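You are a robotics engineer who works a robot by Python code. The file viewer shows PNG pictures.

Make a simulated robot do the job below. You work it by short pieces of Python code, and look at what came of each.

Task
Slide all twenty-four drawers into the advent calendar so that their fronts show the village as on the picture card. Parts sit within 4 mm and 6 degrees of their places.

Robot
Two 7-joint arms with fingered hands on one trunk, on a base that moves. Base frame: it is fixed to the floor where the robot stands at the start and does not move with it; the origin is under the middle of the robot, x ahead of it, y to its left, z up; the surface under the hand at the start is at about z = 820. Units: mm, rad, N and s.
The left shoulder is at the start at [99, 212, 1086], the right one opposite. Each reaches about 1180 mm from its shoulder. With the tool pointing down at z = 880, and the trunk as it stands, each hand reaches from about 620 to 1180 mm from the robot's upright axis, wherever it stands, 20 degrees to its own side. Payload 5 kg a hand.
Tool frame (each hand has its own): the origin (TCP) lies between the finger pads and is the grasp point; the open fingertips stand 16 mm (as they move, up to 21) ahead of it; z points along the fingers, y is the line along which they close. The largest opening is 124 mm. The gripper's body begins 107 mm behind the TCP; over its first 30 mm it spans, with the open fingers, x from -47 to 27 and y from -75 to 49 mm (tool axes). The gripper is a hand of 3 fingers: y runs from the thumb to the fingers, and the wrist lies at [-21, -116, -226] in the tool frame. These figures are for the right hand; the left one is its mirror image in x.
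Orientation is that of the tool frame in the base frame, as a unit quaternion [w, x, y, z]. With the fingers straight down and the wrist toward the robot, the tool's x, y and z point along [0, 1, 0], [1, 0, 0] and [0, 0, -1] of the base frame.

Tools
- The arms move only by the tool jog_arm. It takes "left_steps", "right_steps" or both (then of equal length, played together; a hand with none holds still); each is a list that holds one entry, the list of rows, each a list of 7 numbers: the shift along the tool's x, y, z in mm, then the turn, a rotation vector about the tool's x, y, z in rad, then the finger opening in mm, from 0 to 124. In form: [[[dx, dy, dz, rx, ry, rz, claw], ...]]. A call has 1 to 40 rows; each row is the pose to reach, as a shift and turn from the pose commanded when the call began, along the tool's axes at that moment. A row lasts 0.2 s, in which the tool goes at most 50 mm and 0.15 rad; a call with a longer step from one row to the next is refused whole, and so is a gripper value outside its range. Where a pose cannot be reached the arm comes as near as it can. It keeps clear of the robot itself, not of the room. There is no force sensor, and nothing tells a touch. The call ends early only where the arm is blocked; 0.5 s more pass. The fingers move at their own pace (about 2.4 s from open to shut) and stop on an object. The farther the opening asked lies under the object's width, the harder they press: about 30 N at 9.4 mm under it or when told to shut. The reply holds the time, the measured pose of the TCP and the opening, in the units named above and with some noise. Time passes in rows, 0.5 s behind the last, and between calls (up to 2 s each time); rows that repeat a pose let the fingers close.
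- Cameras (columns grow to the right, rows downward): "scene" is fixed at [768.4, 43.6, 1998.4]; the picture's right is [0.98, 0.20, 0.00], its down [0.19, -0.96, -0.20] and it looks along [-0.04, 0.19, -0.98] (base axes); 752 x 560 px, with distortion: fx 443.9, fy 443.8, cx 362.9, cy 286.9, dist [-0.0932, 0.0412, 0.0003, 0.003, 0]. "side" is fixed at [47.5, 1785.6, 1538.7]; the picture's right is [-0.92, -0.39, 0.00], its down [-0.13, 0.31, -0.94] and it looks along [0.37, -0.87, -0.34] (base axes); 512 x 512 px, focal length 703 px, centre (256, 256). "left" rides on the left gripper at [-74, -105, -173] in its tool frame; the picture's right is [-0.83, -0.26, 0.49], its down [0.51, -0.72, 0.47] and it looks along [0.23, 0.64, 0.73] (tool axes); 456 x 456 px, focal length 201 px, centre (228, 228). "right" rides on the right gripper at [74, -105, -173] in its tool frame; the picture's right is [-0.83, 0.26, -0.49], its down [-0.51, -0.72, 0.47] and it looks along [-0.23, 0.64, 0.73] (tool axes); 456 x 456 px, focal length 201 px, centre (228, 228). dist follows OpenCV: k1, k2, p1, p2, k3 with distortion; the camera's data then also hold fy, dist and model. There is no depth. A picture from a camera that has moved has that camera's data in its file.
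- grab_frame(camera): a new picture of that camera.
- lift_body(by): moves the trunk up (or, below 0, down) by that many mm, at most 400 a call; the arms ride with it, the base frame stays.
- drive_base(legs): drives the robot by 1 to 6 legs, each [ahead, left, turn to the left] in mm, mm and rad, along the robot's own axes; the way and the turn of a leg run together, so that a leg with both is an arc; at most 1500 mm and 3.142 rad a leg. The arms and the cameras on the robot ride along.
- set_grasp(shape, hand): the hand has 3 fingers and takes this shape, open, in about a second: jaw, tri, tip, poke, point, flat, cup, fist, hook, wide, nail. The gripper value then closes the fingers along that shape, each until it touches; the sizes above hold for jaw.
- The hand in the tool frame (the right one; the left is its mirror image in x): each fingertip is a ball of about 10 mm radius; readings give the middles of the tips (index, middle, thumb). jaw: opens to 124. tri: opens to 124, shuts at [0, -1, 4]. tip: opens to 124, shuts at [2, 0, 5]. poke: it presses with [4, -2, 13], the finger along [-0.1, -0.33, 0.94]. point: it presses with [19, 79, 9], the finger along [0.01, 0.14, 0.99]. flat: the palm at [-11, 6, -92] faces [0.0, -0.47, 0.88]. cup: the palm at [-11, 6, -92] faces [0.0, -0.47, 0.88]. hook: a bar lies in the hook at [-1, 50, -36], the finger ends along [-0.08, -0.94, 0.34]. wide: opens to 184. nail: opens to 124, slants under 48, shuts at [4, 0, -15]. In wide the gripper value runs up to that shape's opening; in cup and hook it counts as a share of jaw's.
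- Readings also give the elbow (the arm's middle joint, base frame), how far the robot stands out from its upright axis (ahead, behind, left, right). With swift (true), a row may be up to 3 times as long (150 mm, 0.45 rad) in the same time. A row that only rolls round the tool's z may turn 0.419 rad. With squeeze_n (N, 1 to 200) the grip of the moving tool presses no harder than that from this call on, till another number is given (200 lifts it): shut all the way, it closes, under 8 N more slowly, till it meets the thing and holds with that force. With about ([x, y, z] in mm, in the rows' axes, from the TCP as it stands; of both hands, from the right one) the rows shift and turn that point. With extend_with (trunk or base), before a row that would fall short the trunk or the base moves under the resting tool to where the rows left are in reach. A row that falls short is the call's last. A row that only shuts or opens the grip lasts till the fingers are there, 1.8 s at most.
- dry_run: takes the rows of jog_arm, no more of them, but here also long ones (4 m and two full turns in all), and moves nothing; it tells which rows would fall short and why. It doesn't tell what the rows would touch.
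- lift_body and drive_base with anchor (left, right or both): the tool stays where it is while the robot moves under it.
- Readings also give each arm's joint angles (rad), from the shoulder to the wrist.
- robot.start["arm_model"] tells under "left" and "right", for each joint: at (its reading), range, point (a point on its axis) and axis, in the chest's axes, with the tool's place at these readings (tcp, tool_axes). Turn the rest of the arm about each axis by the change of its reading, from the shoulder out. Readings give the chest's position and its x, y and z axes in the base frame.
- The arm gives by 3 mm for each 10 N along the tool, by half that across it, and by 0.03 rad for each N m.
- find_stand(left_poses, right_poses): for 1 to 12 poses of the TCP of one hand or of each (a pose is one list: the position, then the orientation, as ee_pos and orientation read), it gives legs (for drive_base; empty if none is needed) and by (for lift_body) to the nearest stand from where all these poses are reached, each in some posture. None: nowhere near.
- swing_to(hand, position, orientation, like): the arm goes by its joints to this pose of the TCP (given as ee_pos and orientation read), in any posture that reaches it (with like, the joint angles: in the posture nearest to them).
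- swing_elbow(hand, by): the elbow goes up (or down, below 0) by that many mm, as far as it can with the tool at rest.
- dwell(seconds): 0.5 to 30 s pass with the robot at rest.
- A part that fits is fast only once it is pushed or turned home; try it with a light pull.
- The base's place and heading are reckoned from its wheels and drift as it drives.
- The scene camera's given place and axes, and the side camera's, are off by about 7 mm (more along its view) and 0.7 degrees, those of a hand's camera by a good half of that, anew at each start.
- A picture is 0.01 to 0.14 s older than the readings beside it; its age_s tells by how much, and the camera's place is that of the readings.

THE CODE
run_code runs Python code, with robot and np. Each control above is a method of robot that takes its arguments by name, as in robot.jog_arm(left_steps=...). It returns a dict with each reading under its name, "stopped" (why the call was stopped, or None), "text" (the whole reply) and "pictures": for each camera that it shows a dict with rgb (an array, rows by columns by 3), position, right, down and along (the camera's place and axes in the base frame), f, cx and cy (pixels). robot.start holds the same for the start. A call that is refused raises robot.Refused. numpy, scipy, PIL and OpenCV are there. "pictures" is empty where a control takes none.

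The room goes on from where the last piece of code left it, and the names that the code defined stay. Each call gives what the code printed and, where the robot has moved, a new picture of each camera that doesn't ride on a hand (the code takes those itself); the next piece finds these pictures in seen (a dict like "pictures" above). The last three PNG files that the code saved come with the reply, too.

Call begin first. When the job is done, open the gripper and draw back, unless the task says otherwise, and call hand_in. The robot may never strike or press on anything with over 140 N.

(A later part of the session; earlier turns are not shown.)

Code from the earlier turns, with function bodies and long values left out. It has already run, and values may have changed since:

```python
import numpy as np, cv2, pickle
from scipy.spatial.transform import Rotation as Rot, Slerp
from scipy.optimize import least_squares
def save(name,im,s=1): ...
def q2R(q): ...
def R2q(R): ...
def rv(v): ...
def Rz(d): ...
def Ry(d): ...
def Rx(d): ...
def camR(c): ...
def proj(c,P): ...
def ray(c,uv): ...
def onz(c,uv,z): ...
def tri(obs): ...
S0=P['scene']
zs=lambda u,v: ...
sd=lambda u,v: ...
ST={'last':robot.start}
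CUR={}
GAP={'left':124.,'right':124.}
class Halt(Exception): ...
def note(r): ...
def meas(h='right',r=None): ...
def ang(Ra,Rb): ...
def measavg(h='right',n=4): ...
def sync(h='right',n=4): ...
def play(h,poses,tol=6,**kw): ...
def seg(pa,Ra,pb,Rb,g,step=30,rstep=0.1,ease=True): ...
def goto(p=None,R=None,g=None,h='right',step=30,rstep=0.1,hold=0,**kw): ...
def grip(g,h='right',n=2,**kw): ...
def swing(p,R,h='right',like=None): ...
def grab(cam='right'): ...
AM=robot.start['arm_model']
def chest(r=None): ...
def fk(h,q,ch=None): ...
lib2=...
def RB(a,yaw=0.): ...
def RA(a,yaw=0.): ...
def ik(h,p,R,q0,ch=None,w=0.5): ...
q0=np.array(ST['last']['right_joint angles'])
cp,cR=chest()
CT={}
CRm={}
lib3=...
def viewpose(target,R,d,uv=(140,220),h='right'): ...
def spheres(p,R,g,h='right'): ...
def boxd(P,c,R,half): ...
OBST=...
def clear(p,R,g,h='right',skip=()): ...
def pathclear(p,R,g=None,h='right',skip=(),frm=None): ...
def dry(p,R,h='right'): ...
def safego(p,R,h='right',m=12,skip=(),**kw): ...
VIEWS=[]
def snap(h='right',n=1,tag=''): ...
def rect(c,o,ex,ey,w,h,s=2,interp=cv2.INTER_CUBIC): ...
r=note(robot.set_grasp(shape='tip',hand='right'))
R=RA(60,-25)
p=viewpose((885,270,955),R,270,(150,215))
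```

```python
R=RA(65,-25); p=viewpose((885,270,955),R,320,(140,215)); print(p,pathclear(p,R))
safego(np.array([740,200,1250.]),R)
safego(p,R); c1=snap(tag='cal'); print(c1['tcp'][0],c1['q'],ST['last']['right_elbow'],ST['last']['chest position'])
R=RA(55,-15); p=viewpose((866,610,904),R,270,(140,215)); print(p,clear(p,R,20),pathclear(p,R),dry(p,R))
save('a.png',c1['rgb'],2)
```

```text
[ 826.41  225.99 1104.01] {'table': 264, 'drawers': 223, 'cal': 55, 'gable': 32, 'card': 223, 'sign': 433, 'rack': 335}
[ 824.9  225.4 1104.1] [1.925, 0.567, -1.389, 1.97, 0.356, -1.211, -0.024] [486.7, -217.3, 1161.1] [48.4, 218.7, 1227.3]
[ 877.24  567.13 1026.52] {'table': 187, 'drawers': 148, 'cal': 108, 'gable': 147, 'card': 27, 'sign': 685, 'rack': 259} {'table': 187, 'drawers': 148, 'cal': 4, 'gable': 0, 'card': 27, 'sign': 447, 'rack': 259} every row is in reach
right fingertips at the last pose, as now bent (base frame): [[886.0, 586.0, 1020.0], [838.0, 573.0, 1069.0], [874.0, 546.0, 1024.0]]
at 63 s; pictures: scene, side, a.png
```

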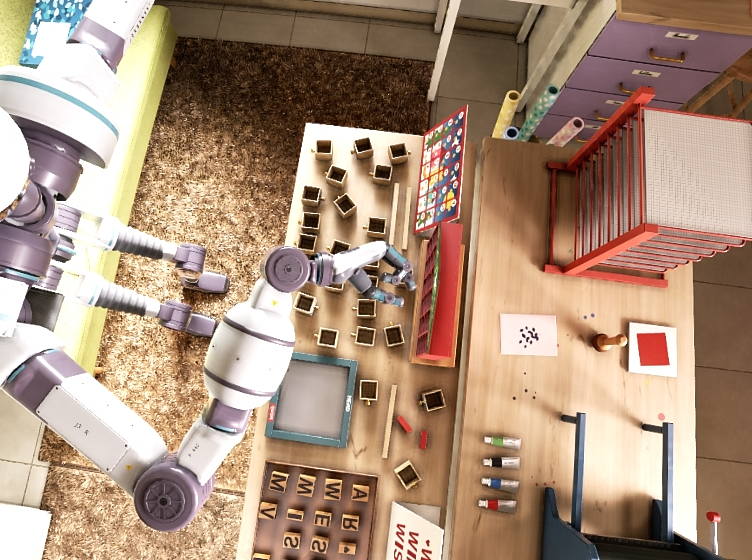

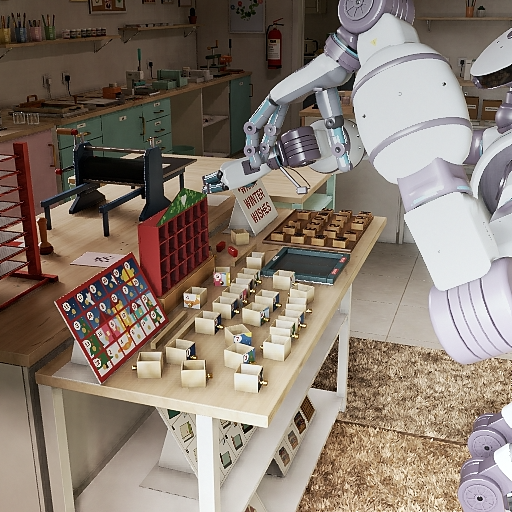

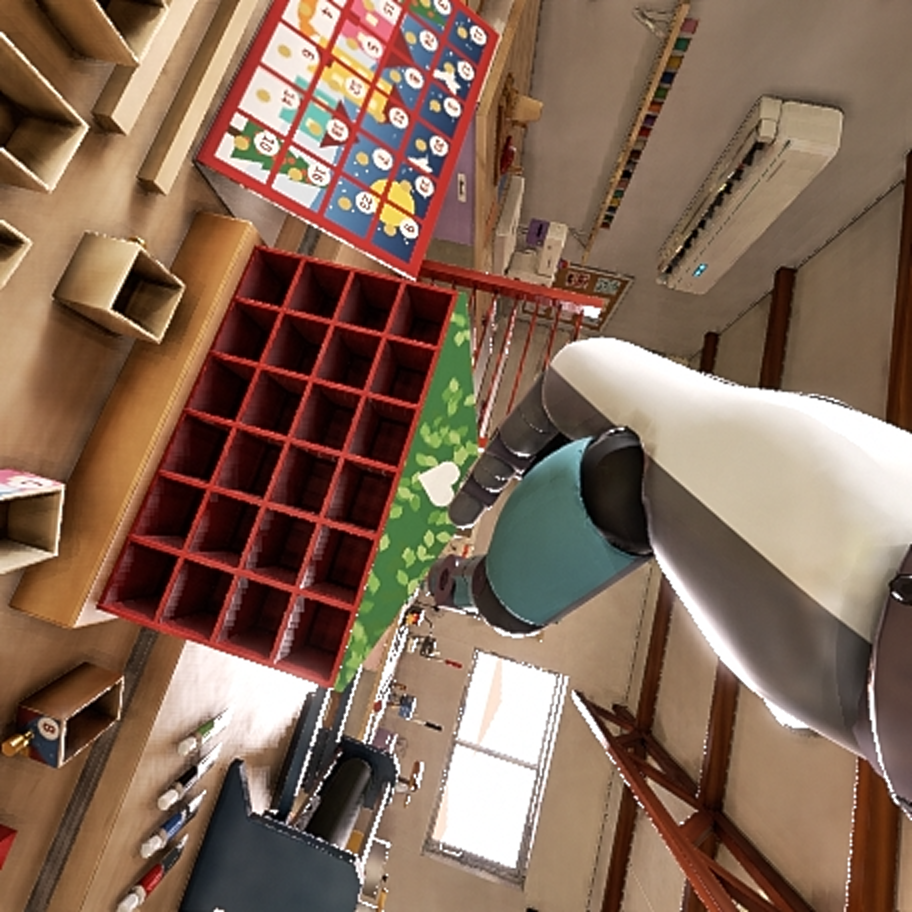

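```python
R=RA(60,-25); p=viewpose((866,610,904),R,270,(140,215)); print(p,clear(p,R,20))
safego(np.array([790,240,1100.]),R); safego(np.array([790,560,1060.]),R); safego(p,R)
c2=snap(n=4,tag='card'); print(CUR['right'][0],c2['tcp'][0],c2['q'],ST['last']['right_elbow'],ST['last']['chest position'])
TL=np.array([899.63,768.78,988.58]);TR=np.array([924.41,457.02,985.61]);BL=np.array([808.92,760.68,822.2])
ex=(TR-TL)/np.linalg.norm(TR-TL); ey=BL-TL; ey-=ex*(ey@ex); ey/=np.linalg.norm(ey)
save('a.png',c2['rgb'],2)
save('b.png',rect(c2,TL-15*ex-15*ey,ex,ey,345,220,4))
```

```text
[ 859.88  570.38 1027.96] {'table': 188, 'drawers': 148, 'cal': 121, 'gable': 164, 'card': 39, 'sign': 734, 'rack': 275}
[ 859.88  570.38 1027.96] [ 859.9  570.2 1026.2] [1.944, -0.15, -1.532, 1.244, 0.316, -1.159, 0.129] [530.2, 114.0, 1156.4] [49.6, 218.1, 1226.6]
at 69 s; pictures: scene, side, a.png, b.png
```

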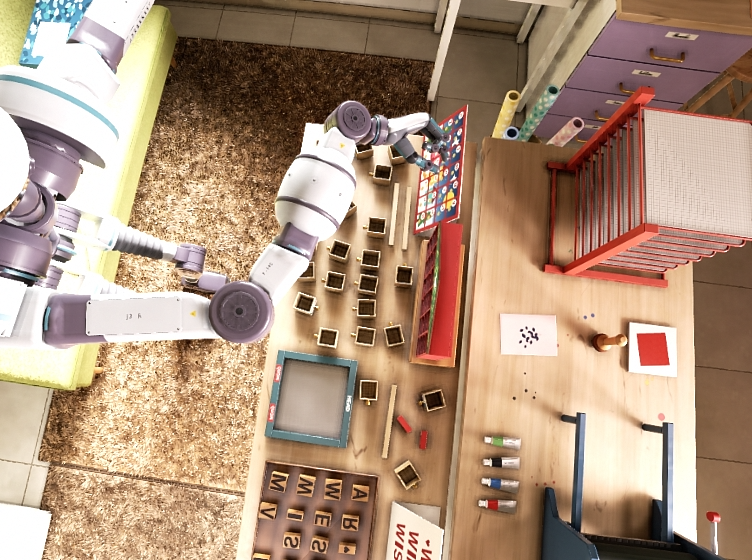

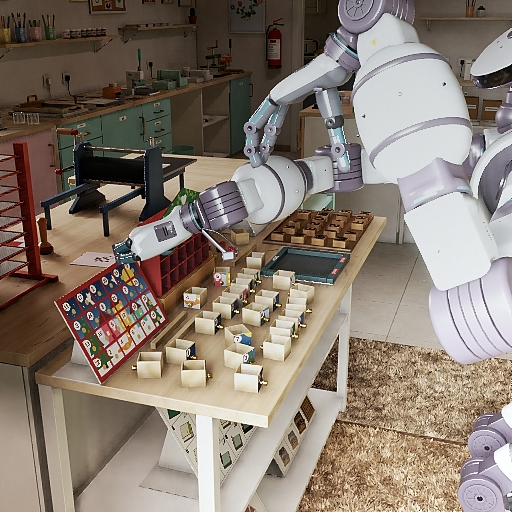

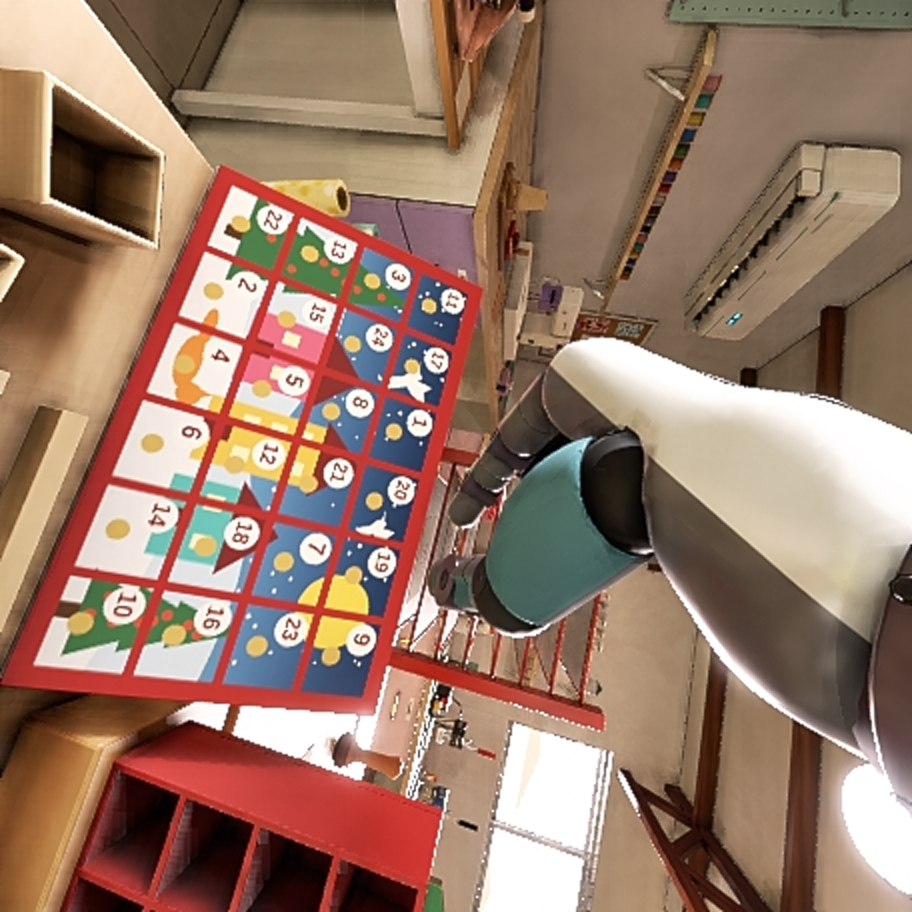

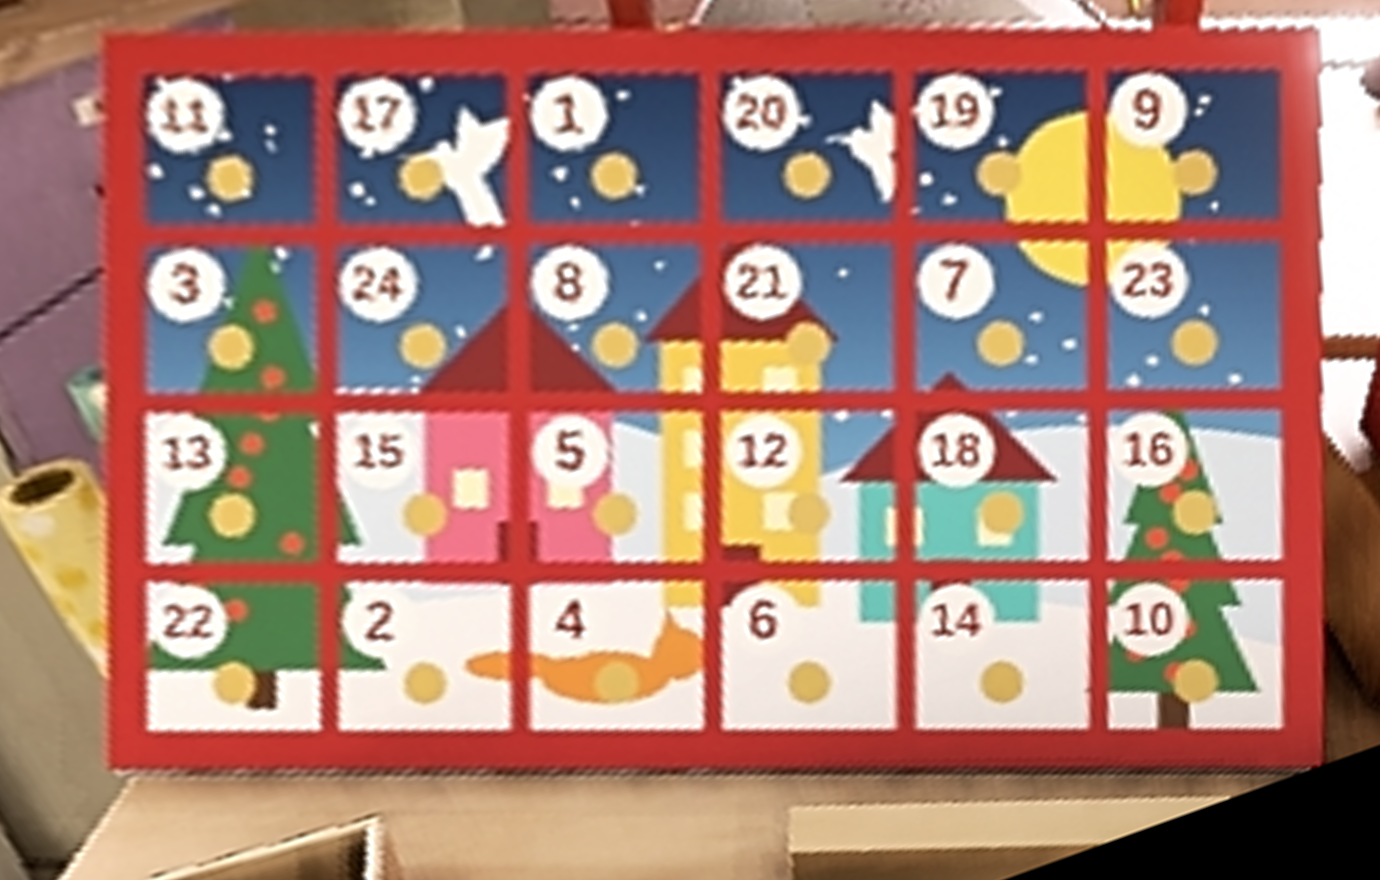

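```python
CARD=[[11,17,1,20,19,9],[3,24,8,21,7,23],[13,15,5,12,18,16],[22,2,4,6,14,10]]
CELL={n:(i,j) for i,row in enumerate(CARD) for j,n in enumerate(row)}
CARDVIEW=c2
safego(np.array([790,560,1060.]),CUR['right'][1])
poses=[((800,420,1050),RA(60,-25)),((800,330,1080),RA(75,-40)),((800,260,1060),RA(80,-20)),((810,390,1020),RA(50,4)),((820,270,1020),RA(50,4)),((825,150,1020),RA(50,4)),
       ((825,150,930),RA(50,4)),((820,270,930),RA(50,4)),((810,390,930),RA(50,4)),((780,250,1020),RA(30,-20)),((780,330,1060),RA(45,-50)),((790,150,1100),RA(70,0)@Rz(30)),((760,230,1050),RA(60,-10)@Rz(-35))]
for p,R in poses:
    p=np.array(p,float)
    try:
        safego(p,R)
    except Halt as e:
        print(e); continue
    c=snap(n=2,tag='cal'); c['cmd']=(p,R); pm,Rm=c['tcp']
    print(p,pm-p,np.degrees(Rot.from_matrix(Rm@R.T).as_rotvec()),'cam',Rm.T@(c['position']-pm),R.T@(c['position']-p),np.degrees(Rot.from_matrix(camR(c)@(R@CRm['right']).T).as_rotvec()),ST['last']['right_elbow'][2])
V=[v for v in VIEWS if v['tag']=='cal'][1:]
ims=[v['rgb'][:,:300] for v in V]
while len(ims)%5: ims.append(ims[0]*0)
save('a.png',np.vstack([np.hstack(ims[i:i+5]) for i in range(0,len(ims),5)]))
```

```text
[ 800.  420. 1050.] [ 0.1 -0.7 -2.4] [ 0.05 -0.03 -0.05] cam [  71.02 -104.94 -173.83] [  73.05 -105.38 -172.33] [ 0.25 -0.04  0.09] 1160.9
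[ 800.  330. 1080.] [ 0.1 -1.1  1.2] [-0.05  0.15 -0.03] cam [  72.85 -103.81 -172.83] [  71.   -104.54 -172.61] [0.04 0.13 0.03] 1183.0
[ 800.  260. 1060.] [ 0.4  0.4 -2.1] [ 0.02 -0.03 -0.28] cam [  69.94 -106.07 -172.2 ] [  72.17 -104.65 -172.06] [ 0.03  0.09 -0.17] 1180.9
[ 810.  390. 1020.] [ 0.8  0.2 -1.4] [ 0.16  0.16 -0.  ] cam [  71.89 -105.4  -173.79] [  72.23 -105.41 -172.26] [0.03 0.09 0.04] 1257.5
[ 820.  270. 1020.] [-0.6  2.3 -1.1] [ 0.16  0.16 -0.  ] cam [  72.39 -107.27 -172.23] [  73.31 -105.09 -171.85] [ 0.08  0.13 -0.01] 1276.0
[ 825.  150. 1020.] [-1.1 -0.3 -0.5] [ 0.16  0.16 -0.  ] cam [  72.66 -104.78 -171.77] [  73.56 -105.15 -172.3 ] [0.07 0.14 0.01] 1310.2
[825. 150. 930.] [ 0.2  0.5 -1. ] [ 0.16  0.16 -0.  ] cam [  71.67 -104.83 -173.53] [  72.07 -104.49 -172.7 ] [0.04 0.14 0.06] 1235.0
[820. 270. 930.] [ 0.2  0.4 -2.4] [ 0.05  0.05 -0.05] cam [  72.33 -105.5  -172.63] [  74.02 -105.   -170.98] [ 0.08  0.17 -0.02] 1184.8
[810. 390. 930.] [ 0.  -0.3 -1.1] [ 0.05  0.05 -0.05] cam [  70.43 -105.82 -171.77] [  71.29 -106.02 -171.14] [0.17 0.2  0.05] 1162.3
[ 780.  250. 1020.] [ 1.3 -0.5 -0.5] [-0.05  0.24  0.3 ] cam [  73.32 -104.53 -174.56] [  71.12 -105.1  -173.62] [0.07 0.26 0.26] 1237.9
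[ 780.  330. 1060.] [ 0.3 -0.1 -0.3] [-0.1  -0.1   0.04] cam [  72.05 -104.95 -173.97] [  72.48 -104.93 -173.32] [ 0.02 -0.01 -0.05] 1277.1
[ 790.  150. 1100.] [-0.3  0.4  0.8] [-0.22 -0.08 -0.02] cam [  71.78 -105.29 -170.68] [  71.42 -104.74 -171.15] [-0.16 -0.    0.01] 1193.5
[ 760.  230. 1050.] [-1.6 -1.7 -0.4] [ 0.    0.07 -0.21] cam [  72.53 -106.21 -170.78] [  74.15 -106.8  -172.1 ] [ 0.08  0.2  -0.25] 1423.3
at 105 s; pictures: scene, side, a.png
```

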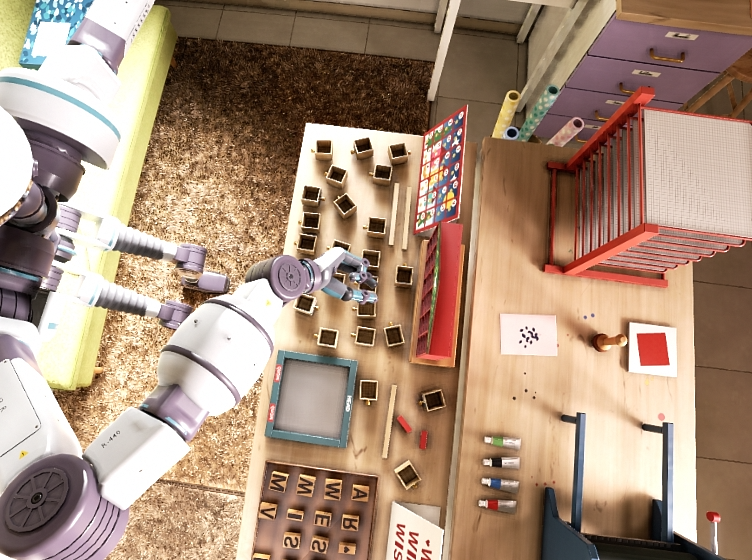

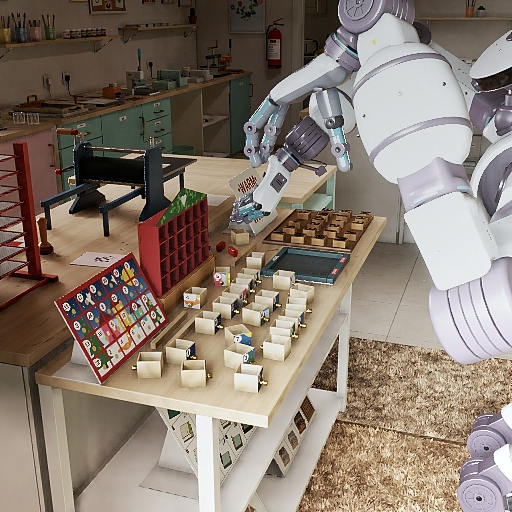

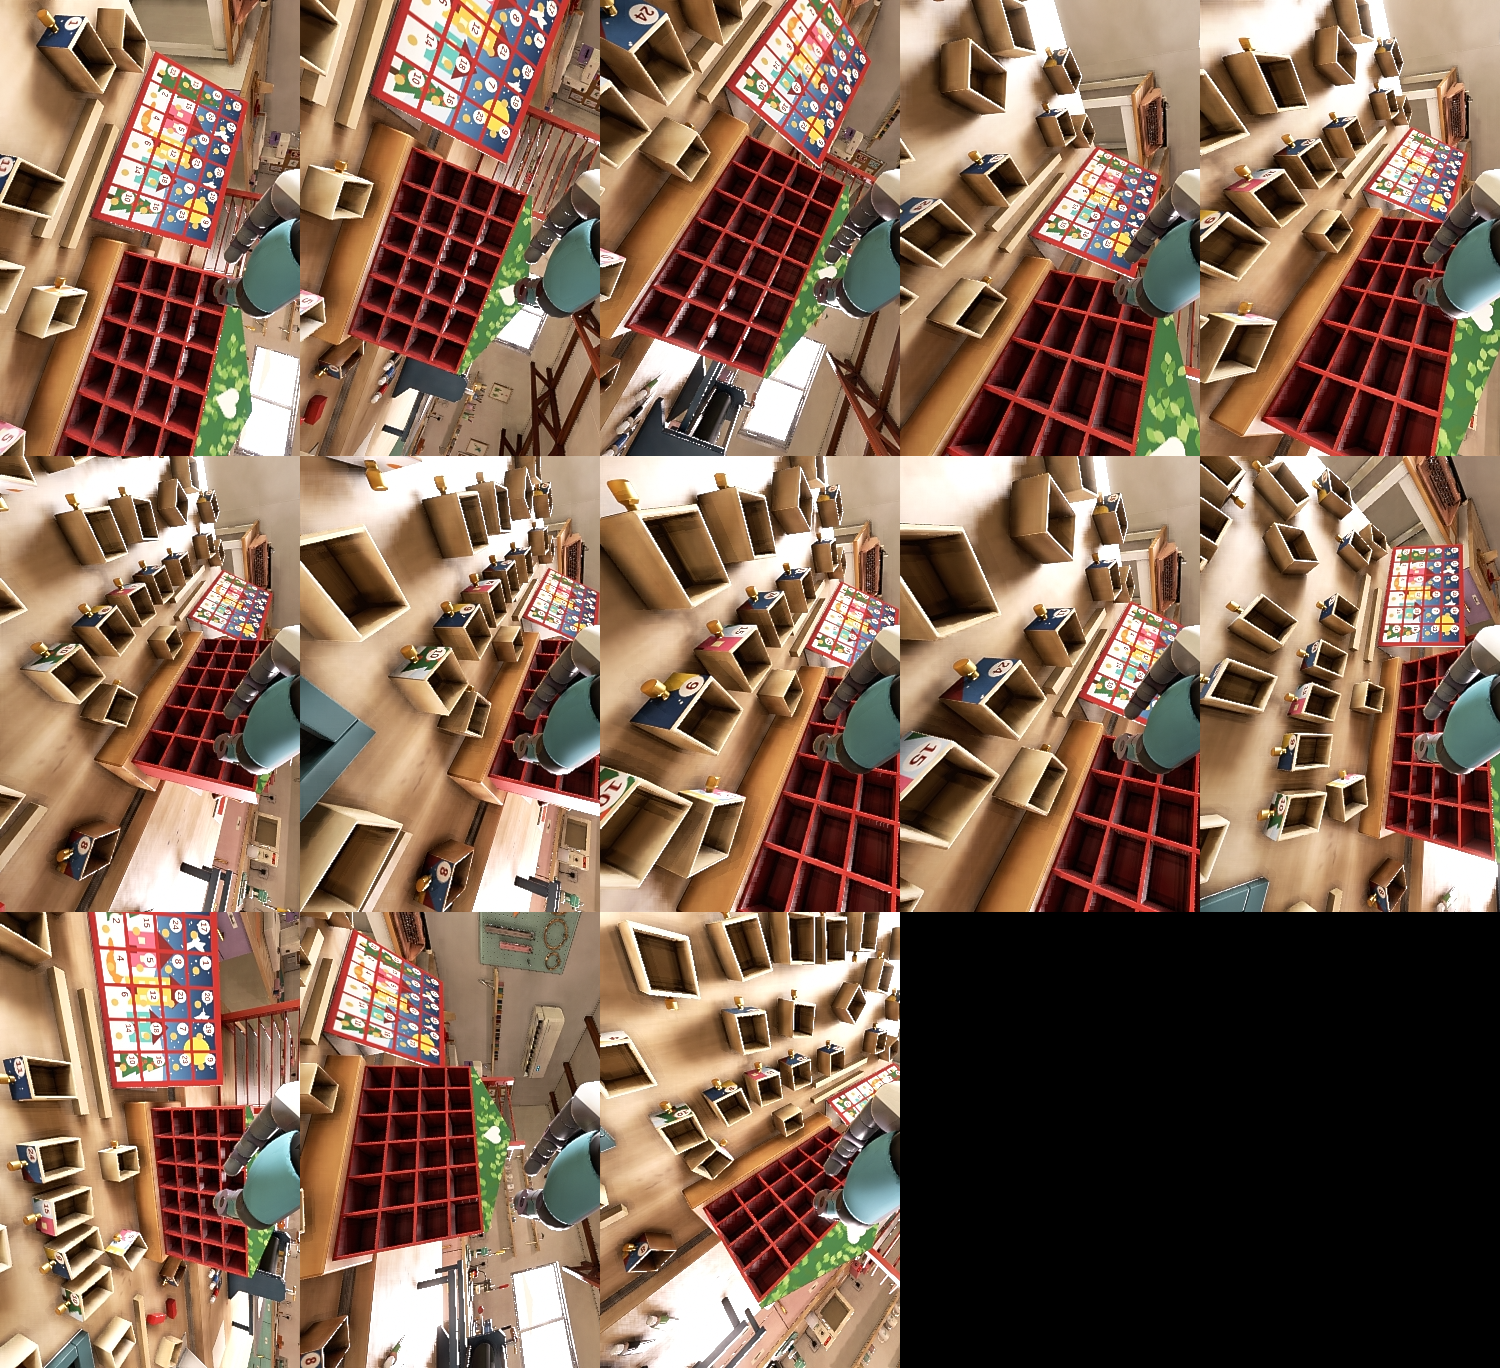

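```python
lib4 = r'''
from scipy.ndimage import map_coordinates, gaussian_filter, gaussian_filter1d
HANDPOLY=np.array([(218,262),(222,235),(268,180),(285,162),(320,165),(370,185),(456,195),(456,420),(400,385),(360,345),(320,290),(275,326),(240,322),(205,305),(205,272)],np.int32)
HMASK=np.zeros((456,456),np.uint8); cv2.fillPoly(HMASK,[HANDPOLY],1)
def mkcam(c,p,R):
    d={k:v for k,v in c.items()}; d['position']=np.asarray(p,float); d['right'],d['down'],d['along']=R.T; return d
def pj(p,R,P,f=201.1):
    X=(P-p)@R; return f*X[:,:2]/X[:,2:3]+228.
def gridsamples(py,pz,bw,bh=None,n=5):
    """local coords (u right, v up), inward normal, tangent"""
    bh=bw if bh is None else bh
    S=[];ts=np.linspace(-.36,.36,n)
    for i in range(4):
        for j in range(6):
            for t in ts:
                S+=[(j-2.5,1.5-i,-1,0,0,t),(j-2.5,1.5-i,1,0,0,t),(j-2.5,1.5-i,0,-1,t,0),(j-2.5,1.5-i,0,1,t,0)]
    return np.array(S)
GS=gridsamples(1,1,0)
def gridpts(g,S=GS):
    """g: cx,cy,cz,yaw,tilt,roll,py,pz,bw,bh ; frame x into, y left, z up"""
    R=Rz(g[3])@Ry(g[4])@Rx(g[5]); w=g[6]-g[8]; h=g[7]-g[9]
    u=S[:,0]*g[6]+S[:,2]*w/2+S[:,4]*w; v=S[:,1]*g[7]+S[:,3]*h/2+S[:,5]*h
    P=g[:3]+np.c_[0*u,-u,v]@R.T
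    N=np.c_[0*u,-S[:,2],S[:,3]]@R.T   # outward of the cell, onto the bar
    T=np.cross(N,R[:,0]); return P,N,T
def findedge(im,uv,n,rng,pol,sig=0.6,tang=1.0):
    s=np.arange(-rng-2,rng+2.01,0.25); t=np.c_[-n[:,1],n[:,0]]; pr=0
    for k in (-tang,0,tang):
        Q=uv[:,None,:]+s[None,:,None]*n[:,None,:]+k*t[:,None,:]-0.5
        pr=pr+map_coordinates(im,[Q[...,1],Q[...,0]],order=1,mode='nearest')/3
    d=gaussian_filter1d(pr,sig*4,axis=1,order=1)*4
    d=np.abs(d) if pol is None else d*np.reshape(pol,(-1,1))
    d2=d.copy(); d2[:,:8]=-1e9; d2[:,-8:]=-1e9
    k=d2.argmax(1); i=np.arange(len(k)); a,b,c=d[i,k-1],d[i,k],d[i,k+1]
    ok=(b>=a)&(b>=c); den=a-2*b+c; off=np.where(den<0,0.5*(a-c)/np.where(den<0,den,-1),0)
    return s[k]+np.clip(off,-1,1)*.25,b*ok
def imnormal(p,R,P,N,T):
    uv=pj(p,R,P); t=pj(p,R,P+T*.5)-uv; t/=np.linalg.norm(t,axis=1,keepdims=True); n=np.c_[-t[:,1],t[:,0]]
    m=((pj(p,R,P+N*.5)-uv)*n).sum(1)*2; n*=np.sign(m)[:,None]; return uv,n,np.abs(m)
def inview(uv,p,R,P,mask=HMASK,b=6):
    ok=(uv[:,0]>b)&(uv[:,0]<456-b)&(uv[:,1]>b)&(uv[:,1]<456-b)&(((P-p)@R)[:,2]>20)
    if mask is not None:
        ij=np.clip(np.nan_to_num(uv).astype(int),0,455); ok&=mask[ij[:,1],ij[:,0]]==0
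    return ok
def gridobs(c,p,R,g,kind,rng,mask=HMASK):
    P,N,T=gridpts(g); uv,n,m=imnormal(p,R,P,N,T); ok=inview(uv,p,R,P,mask)&(m>0.35)
    im=c['rgb'].astype(np.float32)
    if kind=='cal': ch=im[...,0]-0.3*im[...,1]; thr=8
    else: ch=im[...,0]-im[...,1]*.6-im[...,2]*.4; thr=15
    idx=np.where(ok)[0]
    if len(idx)==0: return idx,np.zeros((0,2)),np.zeros((0,2))
    off,st=findedge(ch,uv[idx],n[idx],rng,np.ones(len(idx))); k=st>thr
    return idx[k],(uv[idx]+off[:,None]*n[idx])[k],n[idx][k]
def drawgrid(c,p,R,gs,s=2):
    im=cv2.resize(c['rgb'],None,fx=s,fy=s,interpolation=cv2.INTER_CUBIC)
    for g in gs:
        P,_,_=gridpts(g); uv=pj(p,R,P); ok=inview(uv,p,R,P)
        for u,v in uv[ok]*s: im[int(v),int(u)]=(0,255,255)
    return im
'''
open('lib4.py','w').write(lib4); exec(lib4)
CT['right']=np.array([72.4,-105.1,-172.2])
# orthophoto of the calendar front with first guess
gcal=np.array([884,268,955,4,0,0,49,43,4,4.]); 
cc=(TL+TR)/2+ey*94; gcard=np.array([*cc,4.4,28.7,0,49.2,43,4.5,4.5])
V=[v for v in VIEWS if 'cmd' in v]
def campose(v,ct=None,cr=None):
    p,R=v['cmd']; return p+R@(CT[v['h']] if ct is None else ct), R@(CRm[v['h']] if cr is None else cr)
save('a.png',np.hstack([drawgrid(v,*campose(v),[gcal,gcard])[:,:600] for v in (V[1],V[4],V[11])]))
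```

```text
at 105 s; pictures: a.png
```

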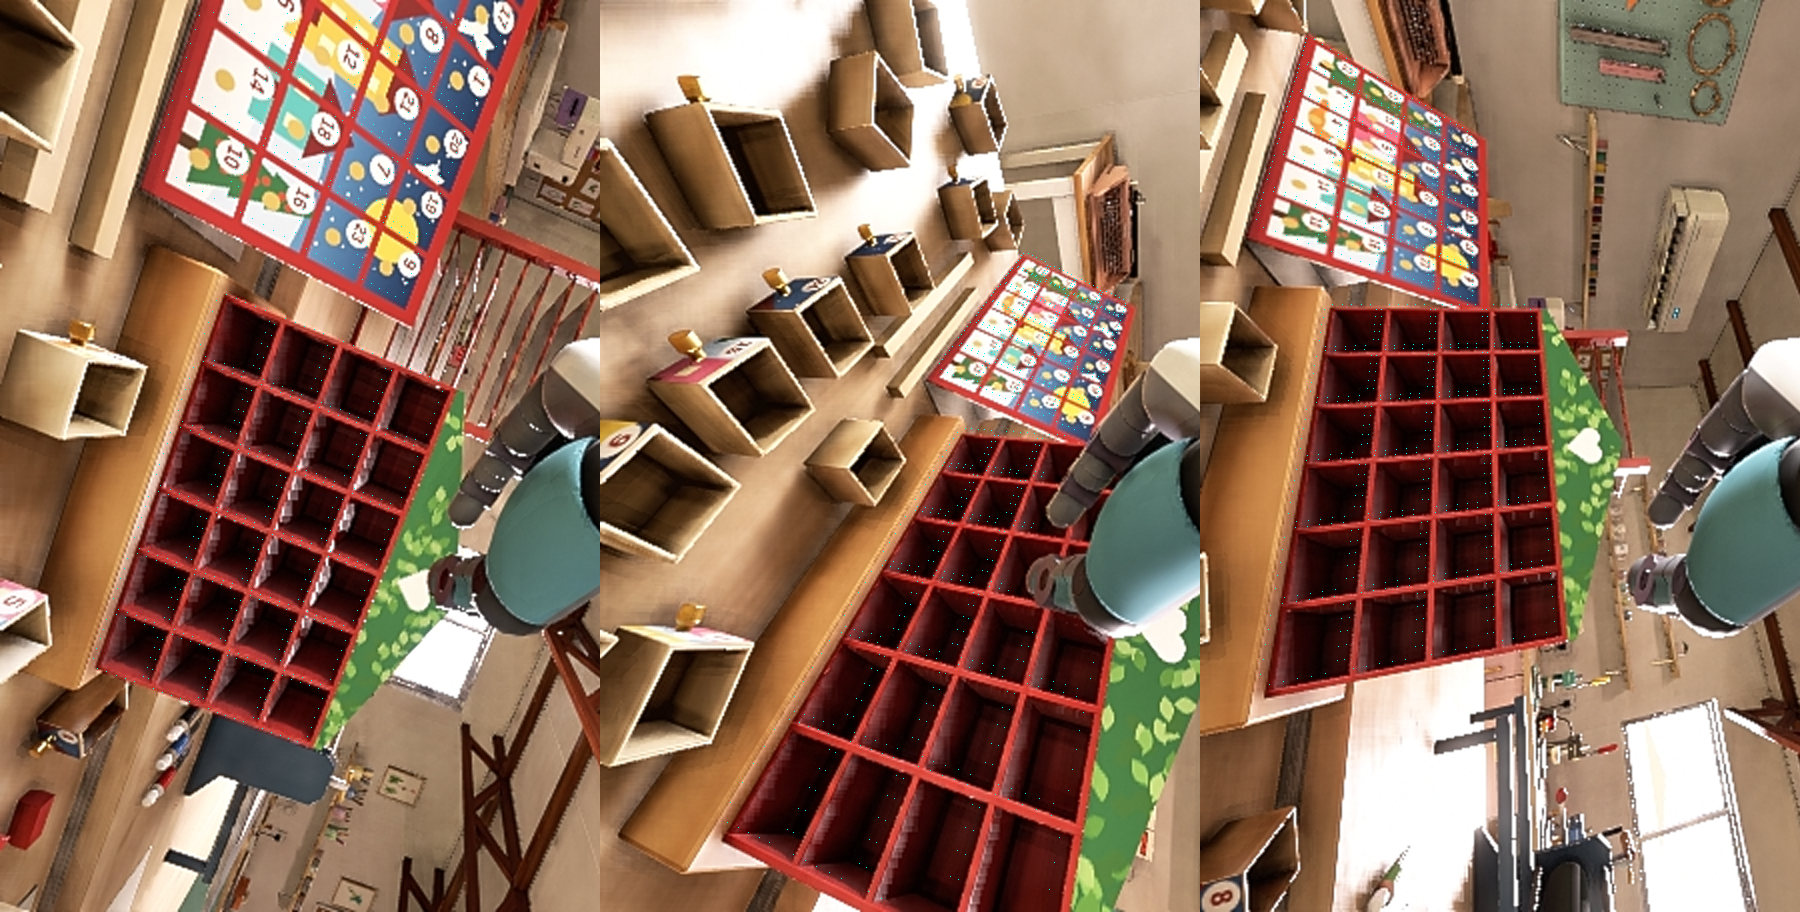

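```python
def cm(v): return mkcam(v,*campose(v))
h2=lambda u,v:np.array([u/2,v/2])
BLc=tri([(cm(V[1]),h2(228,295)),(cm(V[11]),h2(130,308)),(cm(V[4]),h2(362,434))]);BRc=tri([(cm(V[1]),h2(97,667)),(cm(V[11]),h2(66,695)),(cm(V[4]),h2(127,833))])
TLc=tri([(cm(V[1]),h2(455,390)),(cm(V[11]),h2(341,310))]);TRc=tri([(cm(V[1]),h2(318,742)),(cm(V[11]),h2(365,640))])
print(BLc,BRc,TLc,TRc,sep='\n')
gcal[:3]=np.mean([BLc[0],BRc[0],TLc[0],TRc[0]],0)
k1=tri([(cm(V[1]),h2(141,190)),(cm(V[11]),h2(47,240)),(cm(V[4]),h2(324,381))]); k2=tri([(cm(V[1]),h2(415,325)),(cm(V[11]),h2(290,308))]); k3=tri([(cm(V[11]),h2(107,35)),(cm(V[4]),h2(425,256))])
print(k1,k2,k3,sep='\n')
gcard[:3]=(k2[0]+k3[0])/2
def bundle(V,gcal,gcard,ct,cr,dv,rng,free=True,sp=0.7,sr=0.15):
    O=[]
    for k,v in enumerate(V):
        p,R=campose(v,ct,cr); p=p+dv[k,:3]; R=rv(np.radians(dv[k,3:]))@R
        O.append((gridobs(v,p,R,gcal,'cal',rng),gridobs(v,p,R,gcard,'card',rng)))
    def unpack(x): return x[:10],x[10:20],x[20:23],cr@rv(np.radians(x[23:26])),(x[26:].reshape(-1,6) if free else dv)
    def f(x,det=False):
        a,b,t,r_,d=unpack(x); Pa=gridpts(a)[0];Pb=gridpts(b)[0]; res=[]
        for k,v in enumerate(V):
            p,R=campose(v,t,r_); p=p+d[k,:3]; R=rv(np.radians(d[k,3:]))@R
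            for P,(i,uv,n) in zip((Pa,Pb),O[k]):
                e=((pj(p,R,P[i])-uv)*n).sum(1); res.append(e if det else np.sign(e)*np.sqrt(np.log1p((e/.5)**2))*.5)
        if det: return res
        return np.concatenate(res+[(d[:,:3]/sp).ravel(),(d[:,3:]/sr).ravel()])
    x=np.r_[gcal,gcard,ct,0,0,0,dv.ravel() if free else []]
    s=least_squares(f,x,max_nfev=12); return unpack(s.x),f(s.x,True)
ct=CT['right'].copy();cr=CRm['right'].copy();dv=np.zeros((len(V),6))
for rng,free in ((5,0),(4,0),(3,0),(2,1),(1.5,1)):
    (gcal,gcard,ct,cr,dv),res=bundle(V,gcal,gcard,ct,cr,dv,rng,free)
    print(rng,gcal,gcard,ct,ang(cr,CRm['right']),np.median(np.abs(np.concatenate(res))))
for k in range(len(V)): print(dv[k],len(res[2*k]),len(res[2*k+1]),[round(float(np.median(np.abs(e))),2) for e in res[2*k:2*k+2]], V[k]['tcp'][0]-V[k]['cmd'][0])
def vp(k):
    p,R=campose(V[k],ct,cr); return p+dv[k,:3],rv(np.radians(dv[k,3:]))@R
save('a.png',np.hstack([drawgrid(V[k],*vp(k),[gcal,gcard])[:,:600] for k in (1,4,11)]))
```

```text
(array([881.27, 413.81, 871.37]), [1.0665958123767227, 1.006596014024859, 0.784368720724833])
(array([902.17, 118.57, 871.64]), [0.8285176662258207, 0.4360715068214686, 1.4292643445458975])
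(array([ 879.09,  411.23, 1047.3 ]), [0.6236964595581482, 0.4781522762645954])
(array([ 907.69,  117.62, 1046.24]), [0.8127918510068092, 0.9378999624147277])
(array([842.92, 446.92, 825.49]), [0.45637923061296565, 1.3315802298613155, 1.2509554833384142])
(array([914.67, 452.79, 996.23]), [0.21938313770733534, 0.17638651649087148])
(array([829.75, 788.12, 816.9 ]), [1.1368196285175856, 0.7856788127586068])
5 [890.49 265.6  959.49   4.17  -0.06  -0.01  49.09  43.33   4.7    4.45] [872.25 621.35 909.11   4.07  27.83  -0.05  48.59  43.14  -5.5    6.06] [  76.11 -104.13 -173.57] 0.5154074147357693 0.36897441326968594
4 [890.48 265.62 959.5    4.16  -0.07  -0.01  49.09  43.33   4.7    4.44] [872.22 621.29 909.12   4.04  27.62  -0.08  48.23  43.12  -7.     5.97] [  76.16 -104.09 -173.57] 0.5257938944617863 0.36283159948717636
3 [890.41 265.54 959.5    4.15  -0.12  -0.02  49.09  43.29   4.67   4.48] [872.09 621.14 909.15   4.07  27.64  -0.07  48.13  43.1   -6.97   5.96] [  76.18 -104.16 -173.54] 0.5221580213637853 0.3493272548431482
2 [890.47 264.85 959.13   4.26  -0.07  -0.08  49.02  43.03   4.53   4.52] [872.23 620.65 908.33   4.25  28.    -0.08  48.18  43.11  -6.89   5.8 ] [  76.26 -104.89 -172.67] 0.5137145504937327 0.1465576006308229
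1.5 [890.49 264.85 959.16   4.26  -0.21  -0.08  49.03  43.     4.52   4.66] [872.6  621.2  908.13   4.24  28.04  -0.08  48.24  43.18  -7.12   5.81] [  76.25 -104.96 -172.7 ] 0.4998396780197918 0.14321780175363902
[-0.23 -0.41 -0.42  0.1   0.09 -0.  ] 334 271 [0.14, 0.14] [ 0.1 -0.7 -2.4]
[ 0.04 -0.03  0.49 -0.1  -0.1  -0.03] 420 156 [0.16, 0.23] [ 0.1 -1.1  1.2]
[ 0.18  0.87 -0.57  0.05  0.09 -0.04] 432 246 [0.1, 0.17] [ 0.4  0.4 -2.1]
[-0.14 -0.22 -0.01  0.04  0.02  0.01] 238 221 [0.15, 0.15] [ 0.8  0.2 -1.4]
[ 0.05  0.3  -0.12  0.05  0.01  0.04] 323 182 [0.12, 0.12] [-0.6  2.3 -1.1]
[ 0.01  0.09 -0.14  0.01 -0.   -0.01] 247 88 [0.12, 0.18] [-1.1 -0.3 -0.5]
[ 0.12  0.43  0.07  0.08 -0.01 -0.01] 71 87 [0.15, 0.17] [ 0.2  0.5 -1. ]
[ 0.2   0.12 -0.56  0.05  0.15 -0.04] 192 143 [0.2, 0.16] [ 0.2  0.4 -2.4]
[ 0.32 -0.28 -0.03  0.05  0.05 -0.05] 198 119 [0.21, 0.15] [ 0.  -0.3 -1.1]
[-0.21 -0.21  0.45 -0.09 -0.07  0.1 ] 217 226 [0.17, 0.2] [ 1.3 -0.5 -0.5]
[-0.26  0.06  0.3  -0.07 -0.05  0.04] 307 217 [0.14, 0.19] [ 0.3 -0.1 -0.3]
[-0.01 -0.48  0.52 -0.26 -0.11  0.01] 478 229 [0.12, 0.12] [-0.3  0.4  0.8]
[-0.05 -0.23  0.02  0.   -0.02 -0.12] 268 19 [0.11, 0.12] [-1.6 -1.7 -0.4]
at 105 s; pictures: a.png
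```

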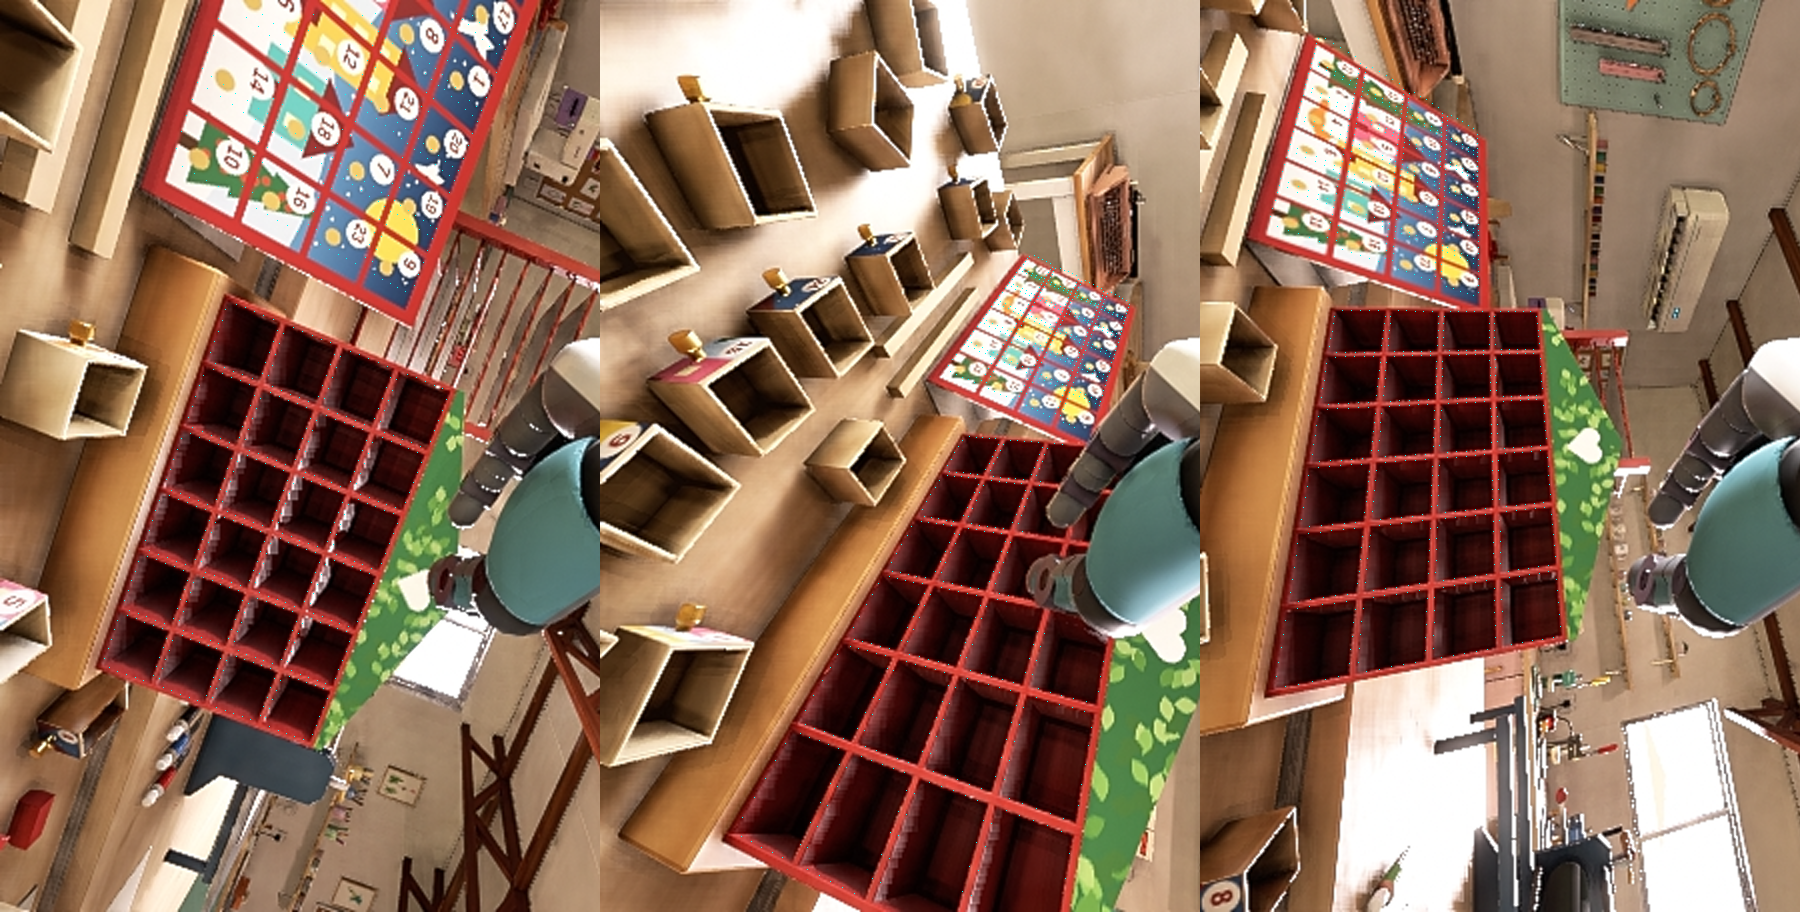

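```python
gcard=np.array([872.8,615.0,908.1,4.25,28,0,49,43,5,5.])
for rng,free in ((4,0),(3,0),(2,1),(1.5,1)):
    (gcal,gcard,ct,cr,dv),res=bundle(V,gcal,gcard,ct,cr,dv,rng,free,sp=0.4,sr=0.1)
    print(rng,gcal,gcard,ct,ang(cr,CRm['right']),np.median(np.abs(np.concatenate(res))))
for k in range(len(V)): print(dv[k],len(res[2*k]),len(res[2*k+1]),[round(float(np.median(np.abs(e))),2) for e in res[2*k:2*k+2]])
CT0={k:v.copy() for k,v in CT.items()};CR0={k:v.copy() for k,v in CRm.items()}
CT['right']=ct.copy();CRm['right']=cr.copy()
def snap2(h='right',n=2,tag=''):
    c=snap(h,n,tag); c['cmd']=(CUR[h][0].copy(),CUR[h][1].copy()); c['given']=(c['position'].copy(),camR(c))
    p,R=campose(c); c['position']=p; c['right'],c['down'],c['along']=R.T; c['f']=201.1; return c
# views of the drawers
for tgt,R,d,uv in [((590,200,850),RA(20,-20),230,(150,230)),((660,330,850),RA(20,-20),230,(150,230)),((600,440,850),RA(20,-20),230,(150,230)),((630,600,850),RA(20,-20),230,(150,230)),((760,170,850),RA(20,-20),230,(150,230))]:
    p=viewpose(tgt,R,d,uv); print(p,clear(p,R,20),dry(p,R)[:80])
```

```text
4 [890.63 264.89 959.04   4.29   0.03  -0.08  49.03  43.1    4.57   4.44] [873.32 614.74 908.06   4.25  28.22  -0.07  48.04  43.22   5.31   5.86] [  76.23 -105.01 -172.68] 0.5054961993614142 0.15966609187753944
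3 [890.6  264.86 959.06   4.27   0.01  -0.08  49.03  43.08   4.56   4.47] [872.94 615.62 908.22   4.18  28.13  -0.11  47.6   43.16   3.     5.86] [  76.25 -104.96 -172.7 ] 0.5067062389894728 0.15591120329571384
2 [890.51 264.96 959.19   4.22  -0.13  -0.06  49.01  43.     4.52   4.58] [872.77 615.74 908.59   4.21  27.99  -0.05  47.84  43.09   2.43   5.84] [  76.29 -104.69 -172.54] 0.5203542715797682 0.14731639679546318
1.5 [890.45 264.89 959.25   4.23  -0.24  -0.06  49.01  42.97   4.51   4.66] [872.71 615.94 908.57   4.23  27.97  -0.04  47.98  43.1    2.24   5.83] [  76.27 -104.8  -172.56] 0.5118304416200546 0.14690427933562458
[-0.17 -0.25 -0.31  0.09  0.1  -0.03] 337 248 [0.16, 0.14]
[-0.07 -0.06  0.41 -0.08 -0.11 -0.04] 422 145 [0.17, 0.2]
[ 0.16  0.54 -0.46  0.07  0.11  0.  ] 432 239 [0.11, 0.16]
[-0.06 -0.14  0.    0.01  0.01 -0.01] 237 216 [0.15, 0.14]
[ 0.02  0.25 -0.07  0.05  0.01  0.04] 323 187 [0.12, 0.14]
[-0.02  0.08 -0.08  0.01  0.01  0.01] 242 92 [0.11, 0.18]
[ 0.02  0.31  0.07  0.09 -0.02  0.02] 71 88 [0.17, 0.19]
[ 0.12  0.08 -0.44  0.05  0.14 -0.03] 194 147 [0.23, 0.16]
[ 0.24 -0.21 -0.01  0.04  0.02 -0.08] 198 116 [0.22, 0.13]
[-0.09 -0.07  0.3  -0.09 -0.07  0.09] 214 229 [0.17, 0.19]
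[-0.14  0.05  0.22 -0.06 -0.05  0.03] 304 203 [0.14, 0.18]
[-0.01 -0.37  0.34 -0.25 -0.11  0.  ] 479 231 [0.13, 0.13]
[ 0.01 -0.21  0.02 -0.01 -0.02 -0.11] 264 21 [0.11, 0.15]
[660.13 164.96 906.74] {'table': 69, 'drawers': 28, 'cal': 194, 'gable': 207, 'card': 293, 'sign': 366, 'rack': 505} every row is in reach
right fingertips at the last pose, as now bent (base frame
[730.13 294.96 906.74] {'table': 69, 'drawers': 28, 'cal': 116, 'gable': 130, 'card': 157, 'sign': 424, 'rack': 420} every row is in reach
right fingertips at the last pose, as now bent (base frame
[670.13 404.96 906.74] {'table': 69, 'drawers': 28, 'cal': 168, 'gable': 186, 'card': 150, 'sign': 547, 'rack': 472} every row is in reach
right fingertips at the last pose, as now bent (base frame
[700.13 564.96 906.74] {'table': 69, 'drawers': 28, 'cal': 192, 'gable': 202, 'card': 113, 'sign': 677, 'rack': 431} every row is in reach
right fingertips at the last pose, as now bent (base frame
[830.13 134.96 906.74] {'table': 69, 'drawers': 28, 'cal': 27, 'gable': 45, 'card': 251, 'sign': 244, 'rack': 348} every row is in reach
right fingertips at the last pose, as now bent (base frame
at 105 s; pictures: scene, side
```

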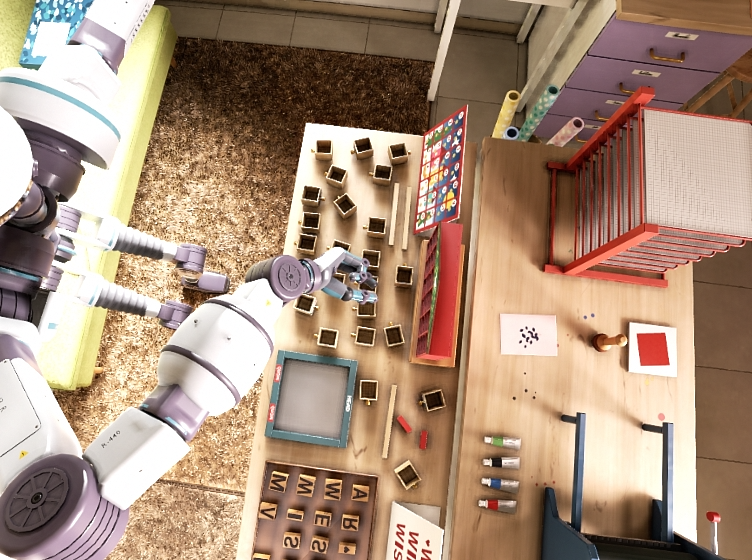

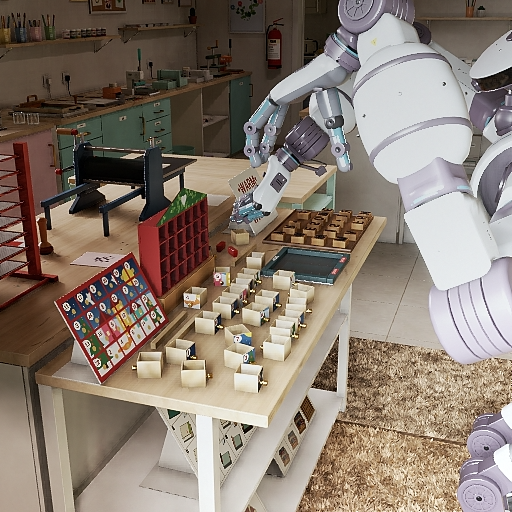

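```python
CARDVIEW['cmd']=(np.array([859.88,570.38,1027.96]),RA(60,-25))
DV=[]
lst=[((760,160,850),RA(20,-20),245,(150,230)),((600,190,850),RA(20,-20),240,(150,230)),((670,310,850),RA(20,-20),240,(150,230)),((570,380,850),RA(25,-25),240,(150,230)),((680,450,850),RA(20,-20),240,(150,230)),((570,560,850),RA(25,-20),240,(150,230)),((700,620,850),RA(20,-20),240,(150,230))]
for tgt,R,d,uv in lst:
    p=viewpose(tgt,R,d,uv)
    safego(p,R); DV.append(snap2(tag='dr')); print(p,DV[-1]['q'],ST['last']['right_elbow'])
ims=[v['rgb'][:,:300] for v in DV]+[DV[0]['rgb'][:,:300]*0]
save('a.png',np.vstack([np.hstack(ims[i:i+4]) for i in range(0,len(ims),4)]),1.5)
Rc=Rz(4.23)@Ry(28); save('b.png',rect(cm(CARDVIEW),gcard[:3]+Rc@np.array([0,160,100]),-Rc[:,1],-Rc[:,2],320,200,3))
```

```text
[824.35 119.16 919.31] [2.33, 0.7, -2.072, 1.684, 1.571, -0.506, -0.318] [450.0, -277.8, 1284.5]
[666.28 151.1  915.12] [2.334, 0.817, -2.068, 2.11, 1.044, -0.618, 0.253] [411.2, -321.7, 1287.3]
[736.28 271.1  915.12] [2.271, 0.527, -1.998, 1.857, 1.096, -0.627, 0.3] [491.6, -203.6, 1286.2]
[627.23 337.99 921.46] [2.227, 0.421, -1.913, 2.105, 0.752, -0.986, 0.75] [515.2, -158.0, 1270.9]
[746.28 411.1  915.12] [2.204, 0.26, -1.916, 1.669, 1.084, -0.707, 0.382] [536.0, -83.4, 1270.5]
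[630.67 523.14 921.46] [2.201, 0.054, -1.859, 1.791, 0.85, -0.963, 0.709] [544.9, 18.5, 1262.5]
[766.28 581.1  915.12] [2.033, -0.061, -1.691, 1.281, 1.089, -0.859, 0.211] [542.7, 72.7, 1189.3]
at 124 s; pictures: scene, side, a.png, b.png
```

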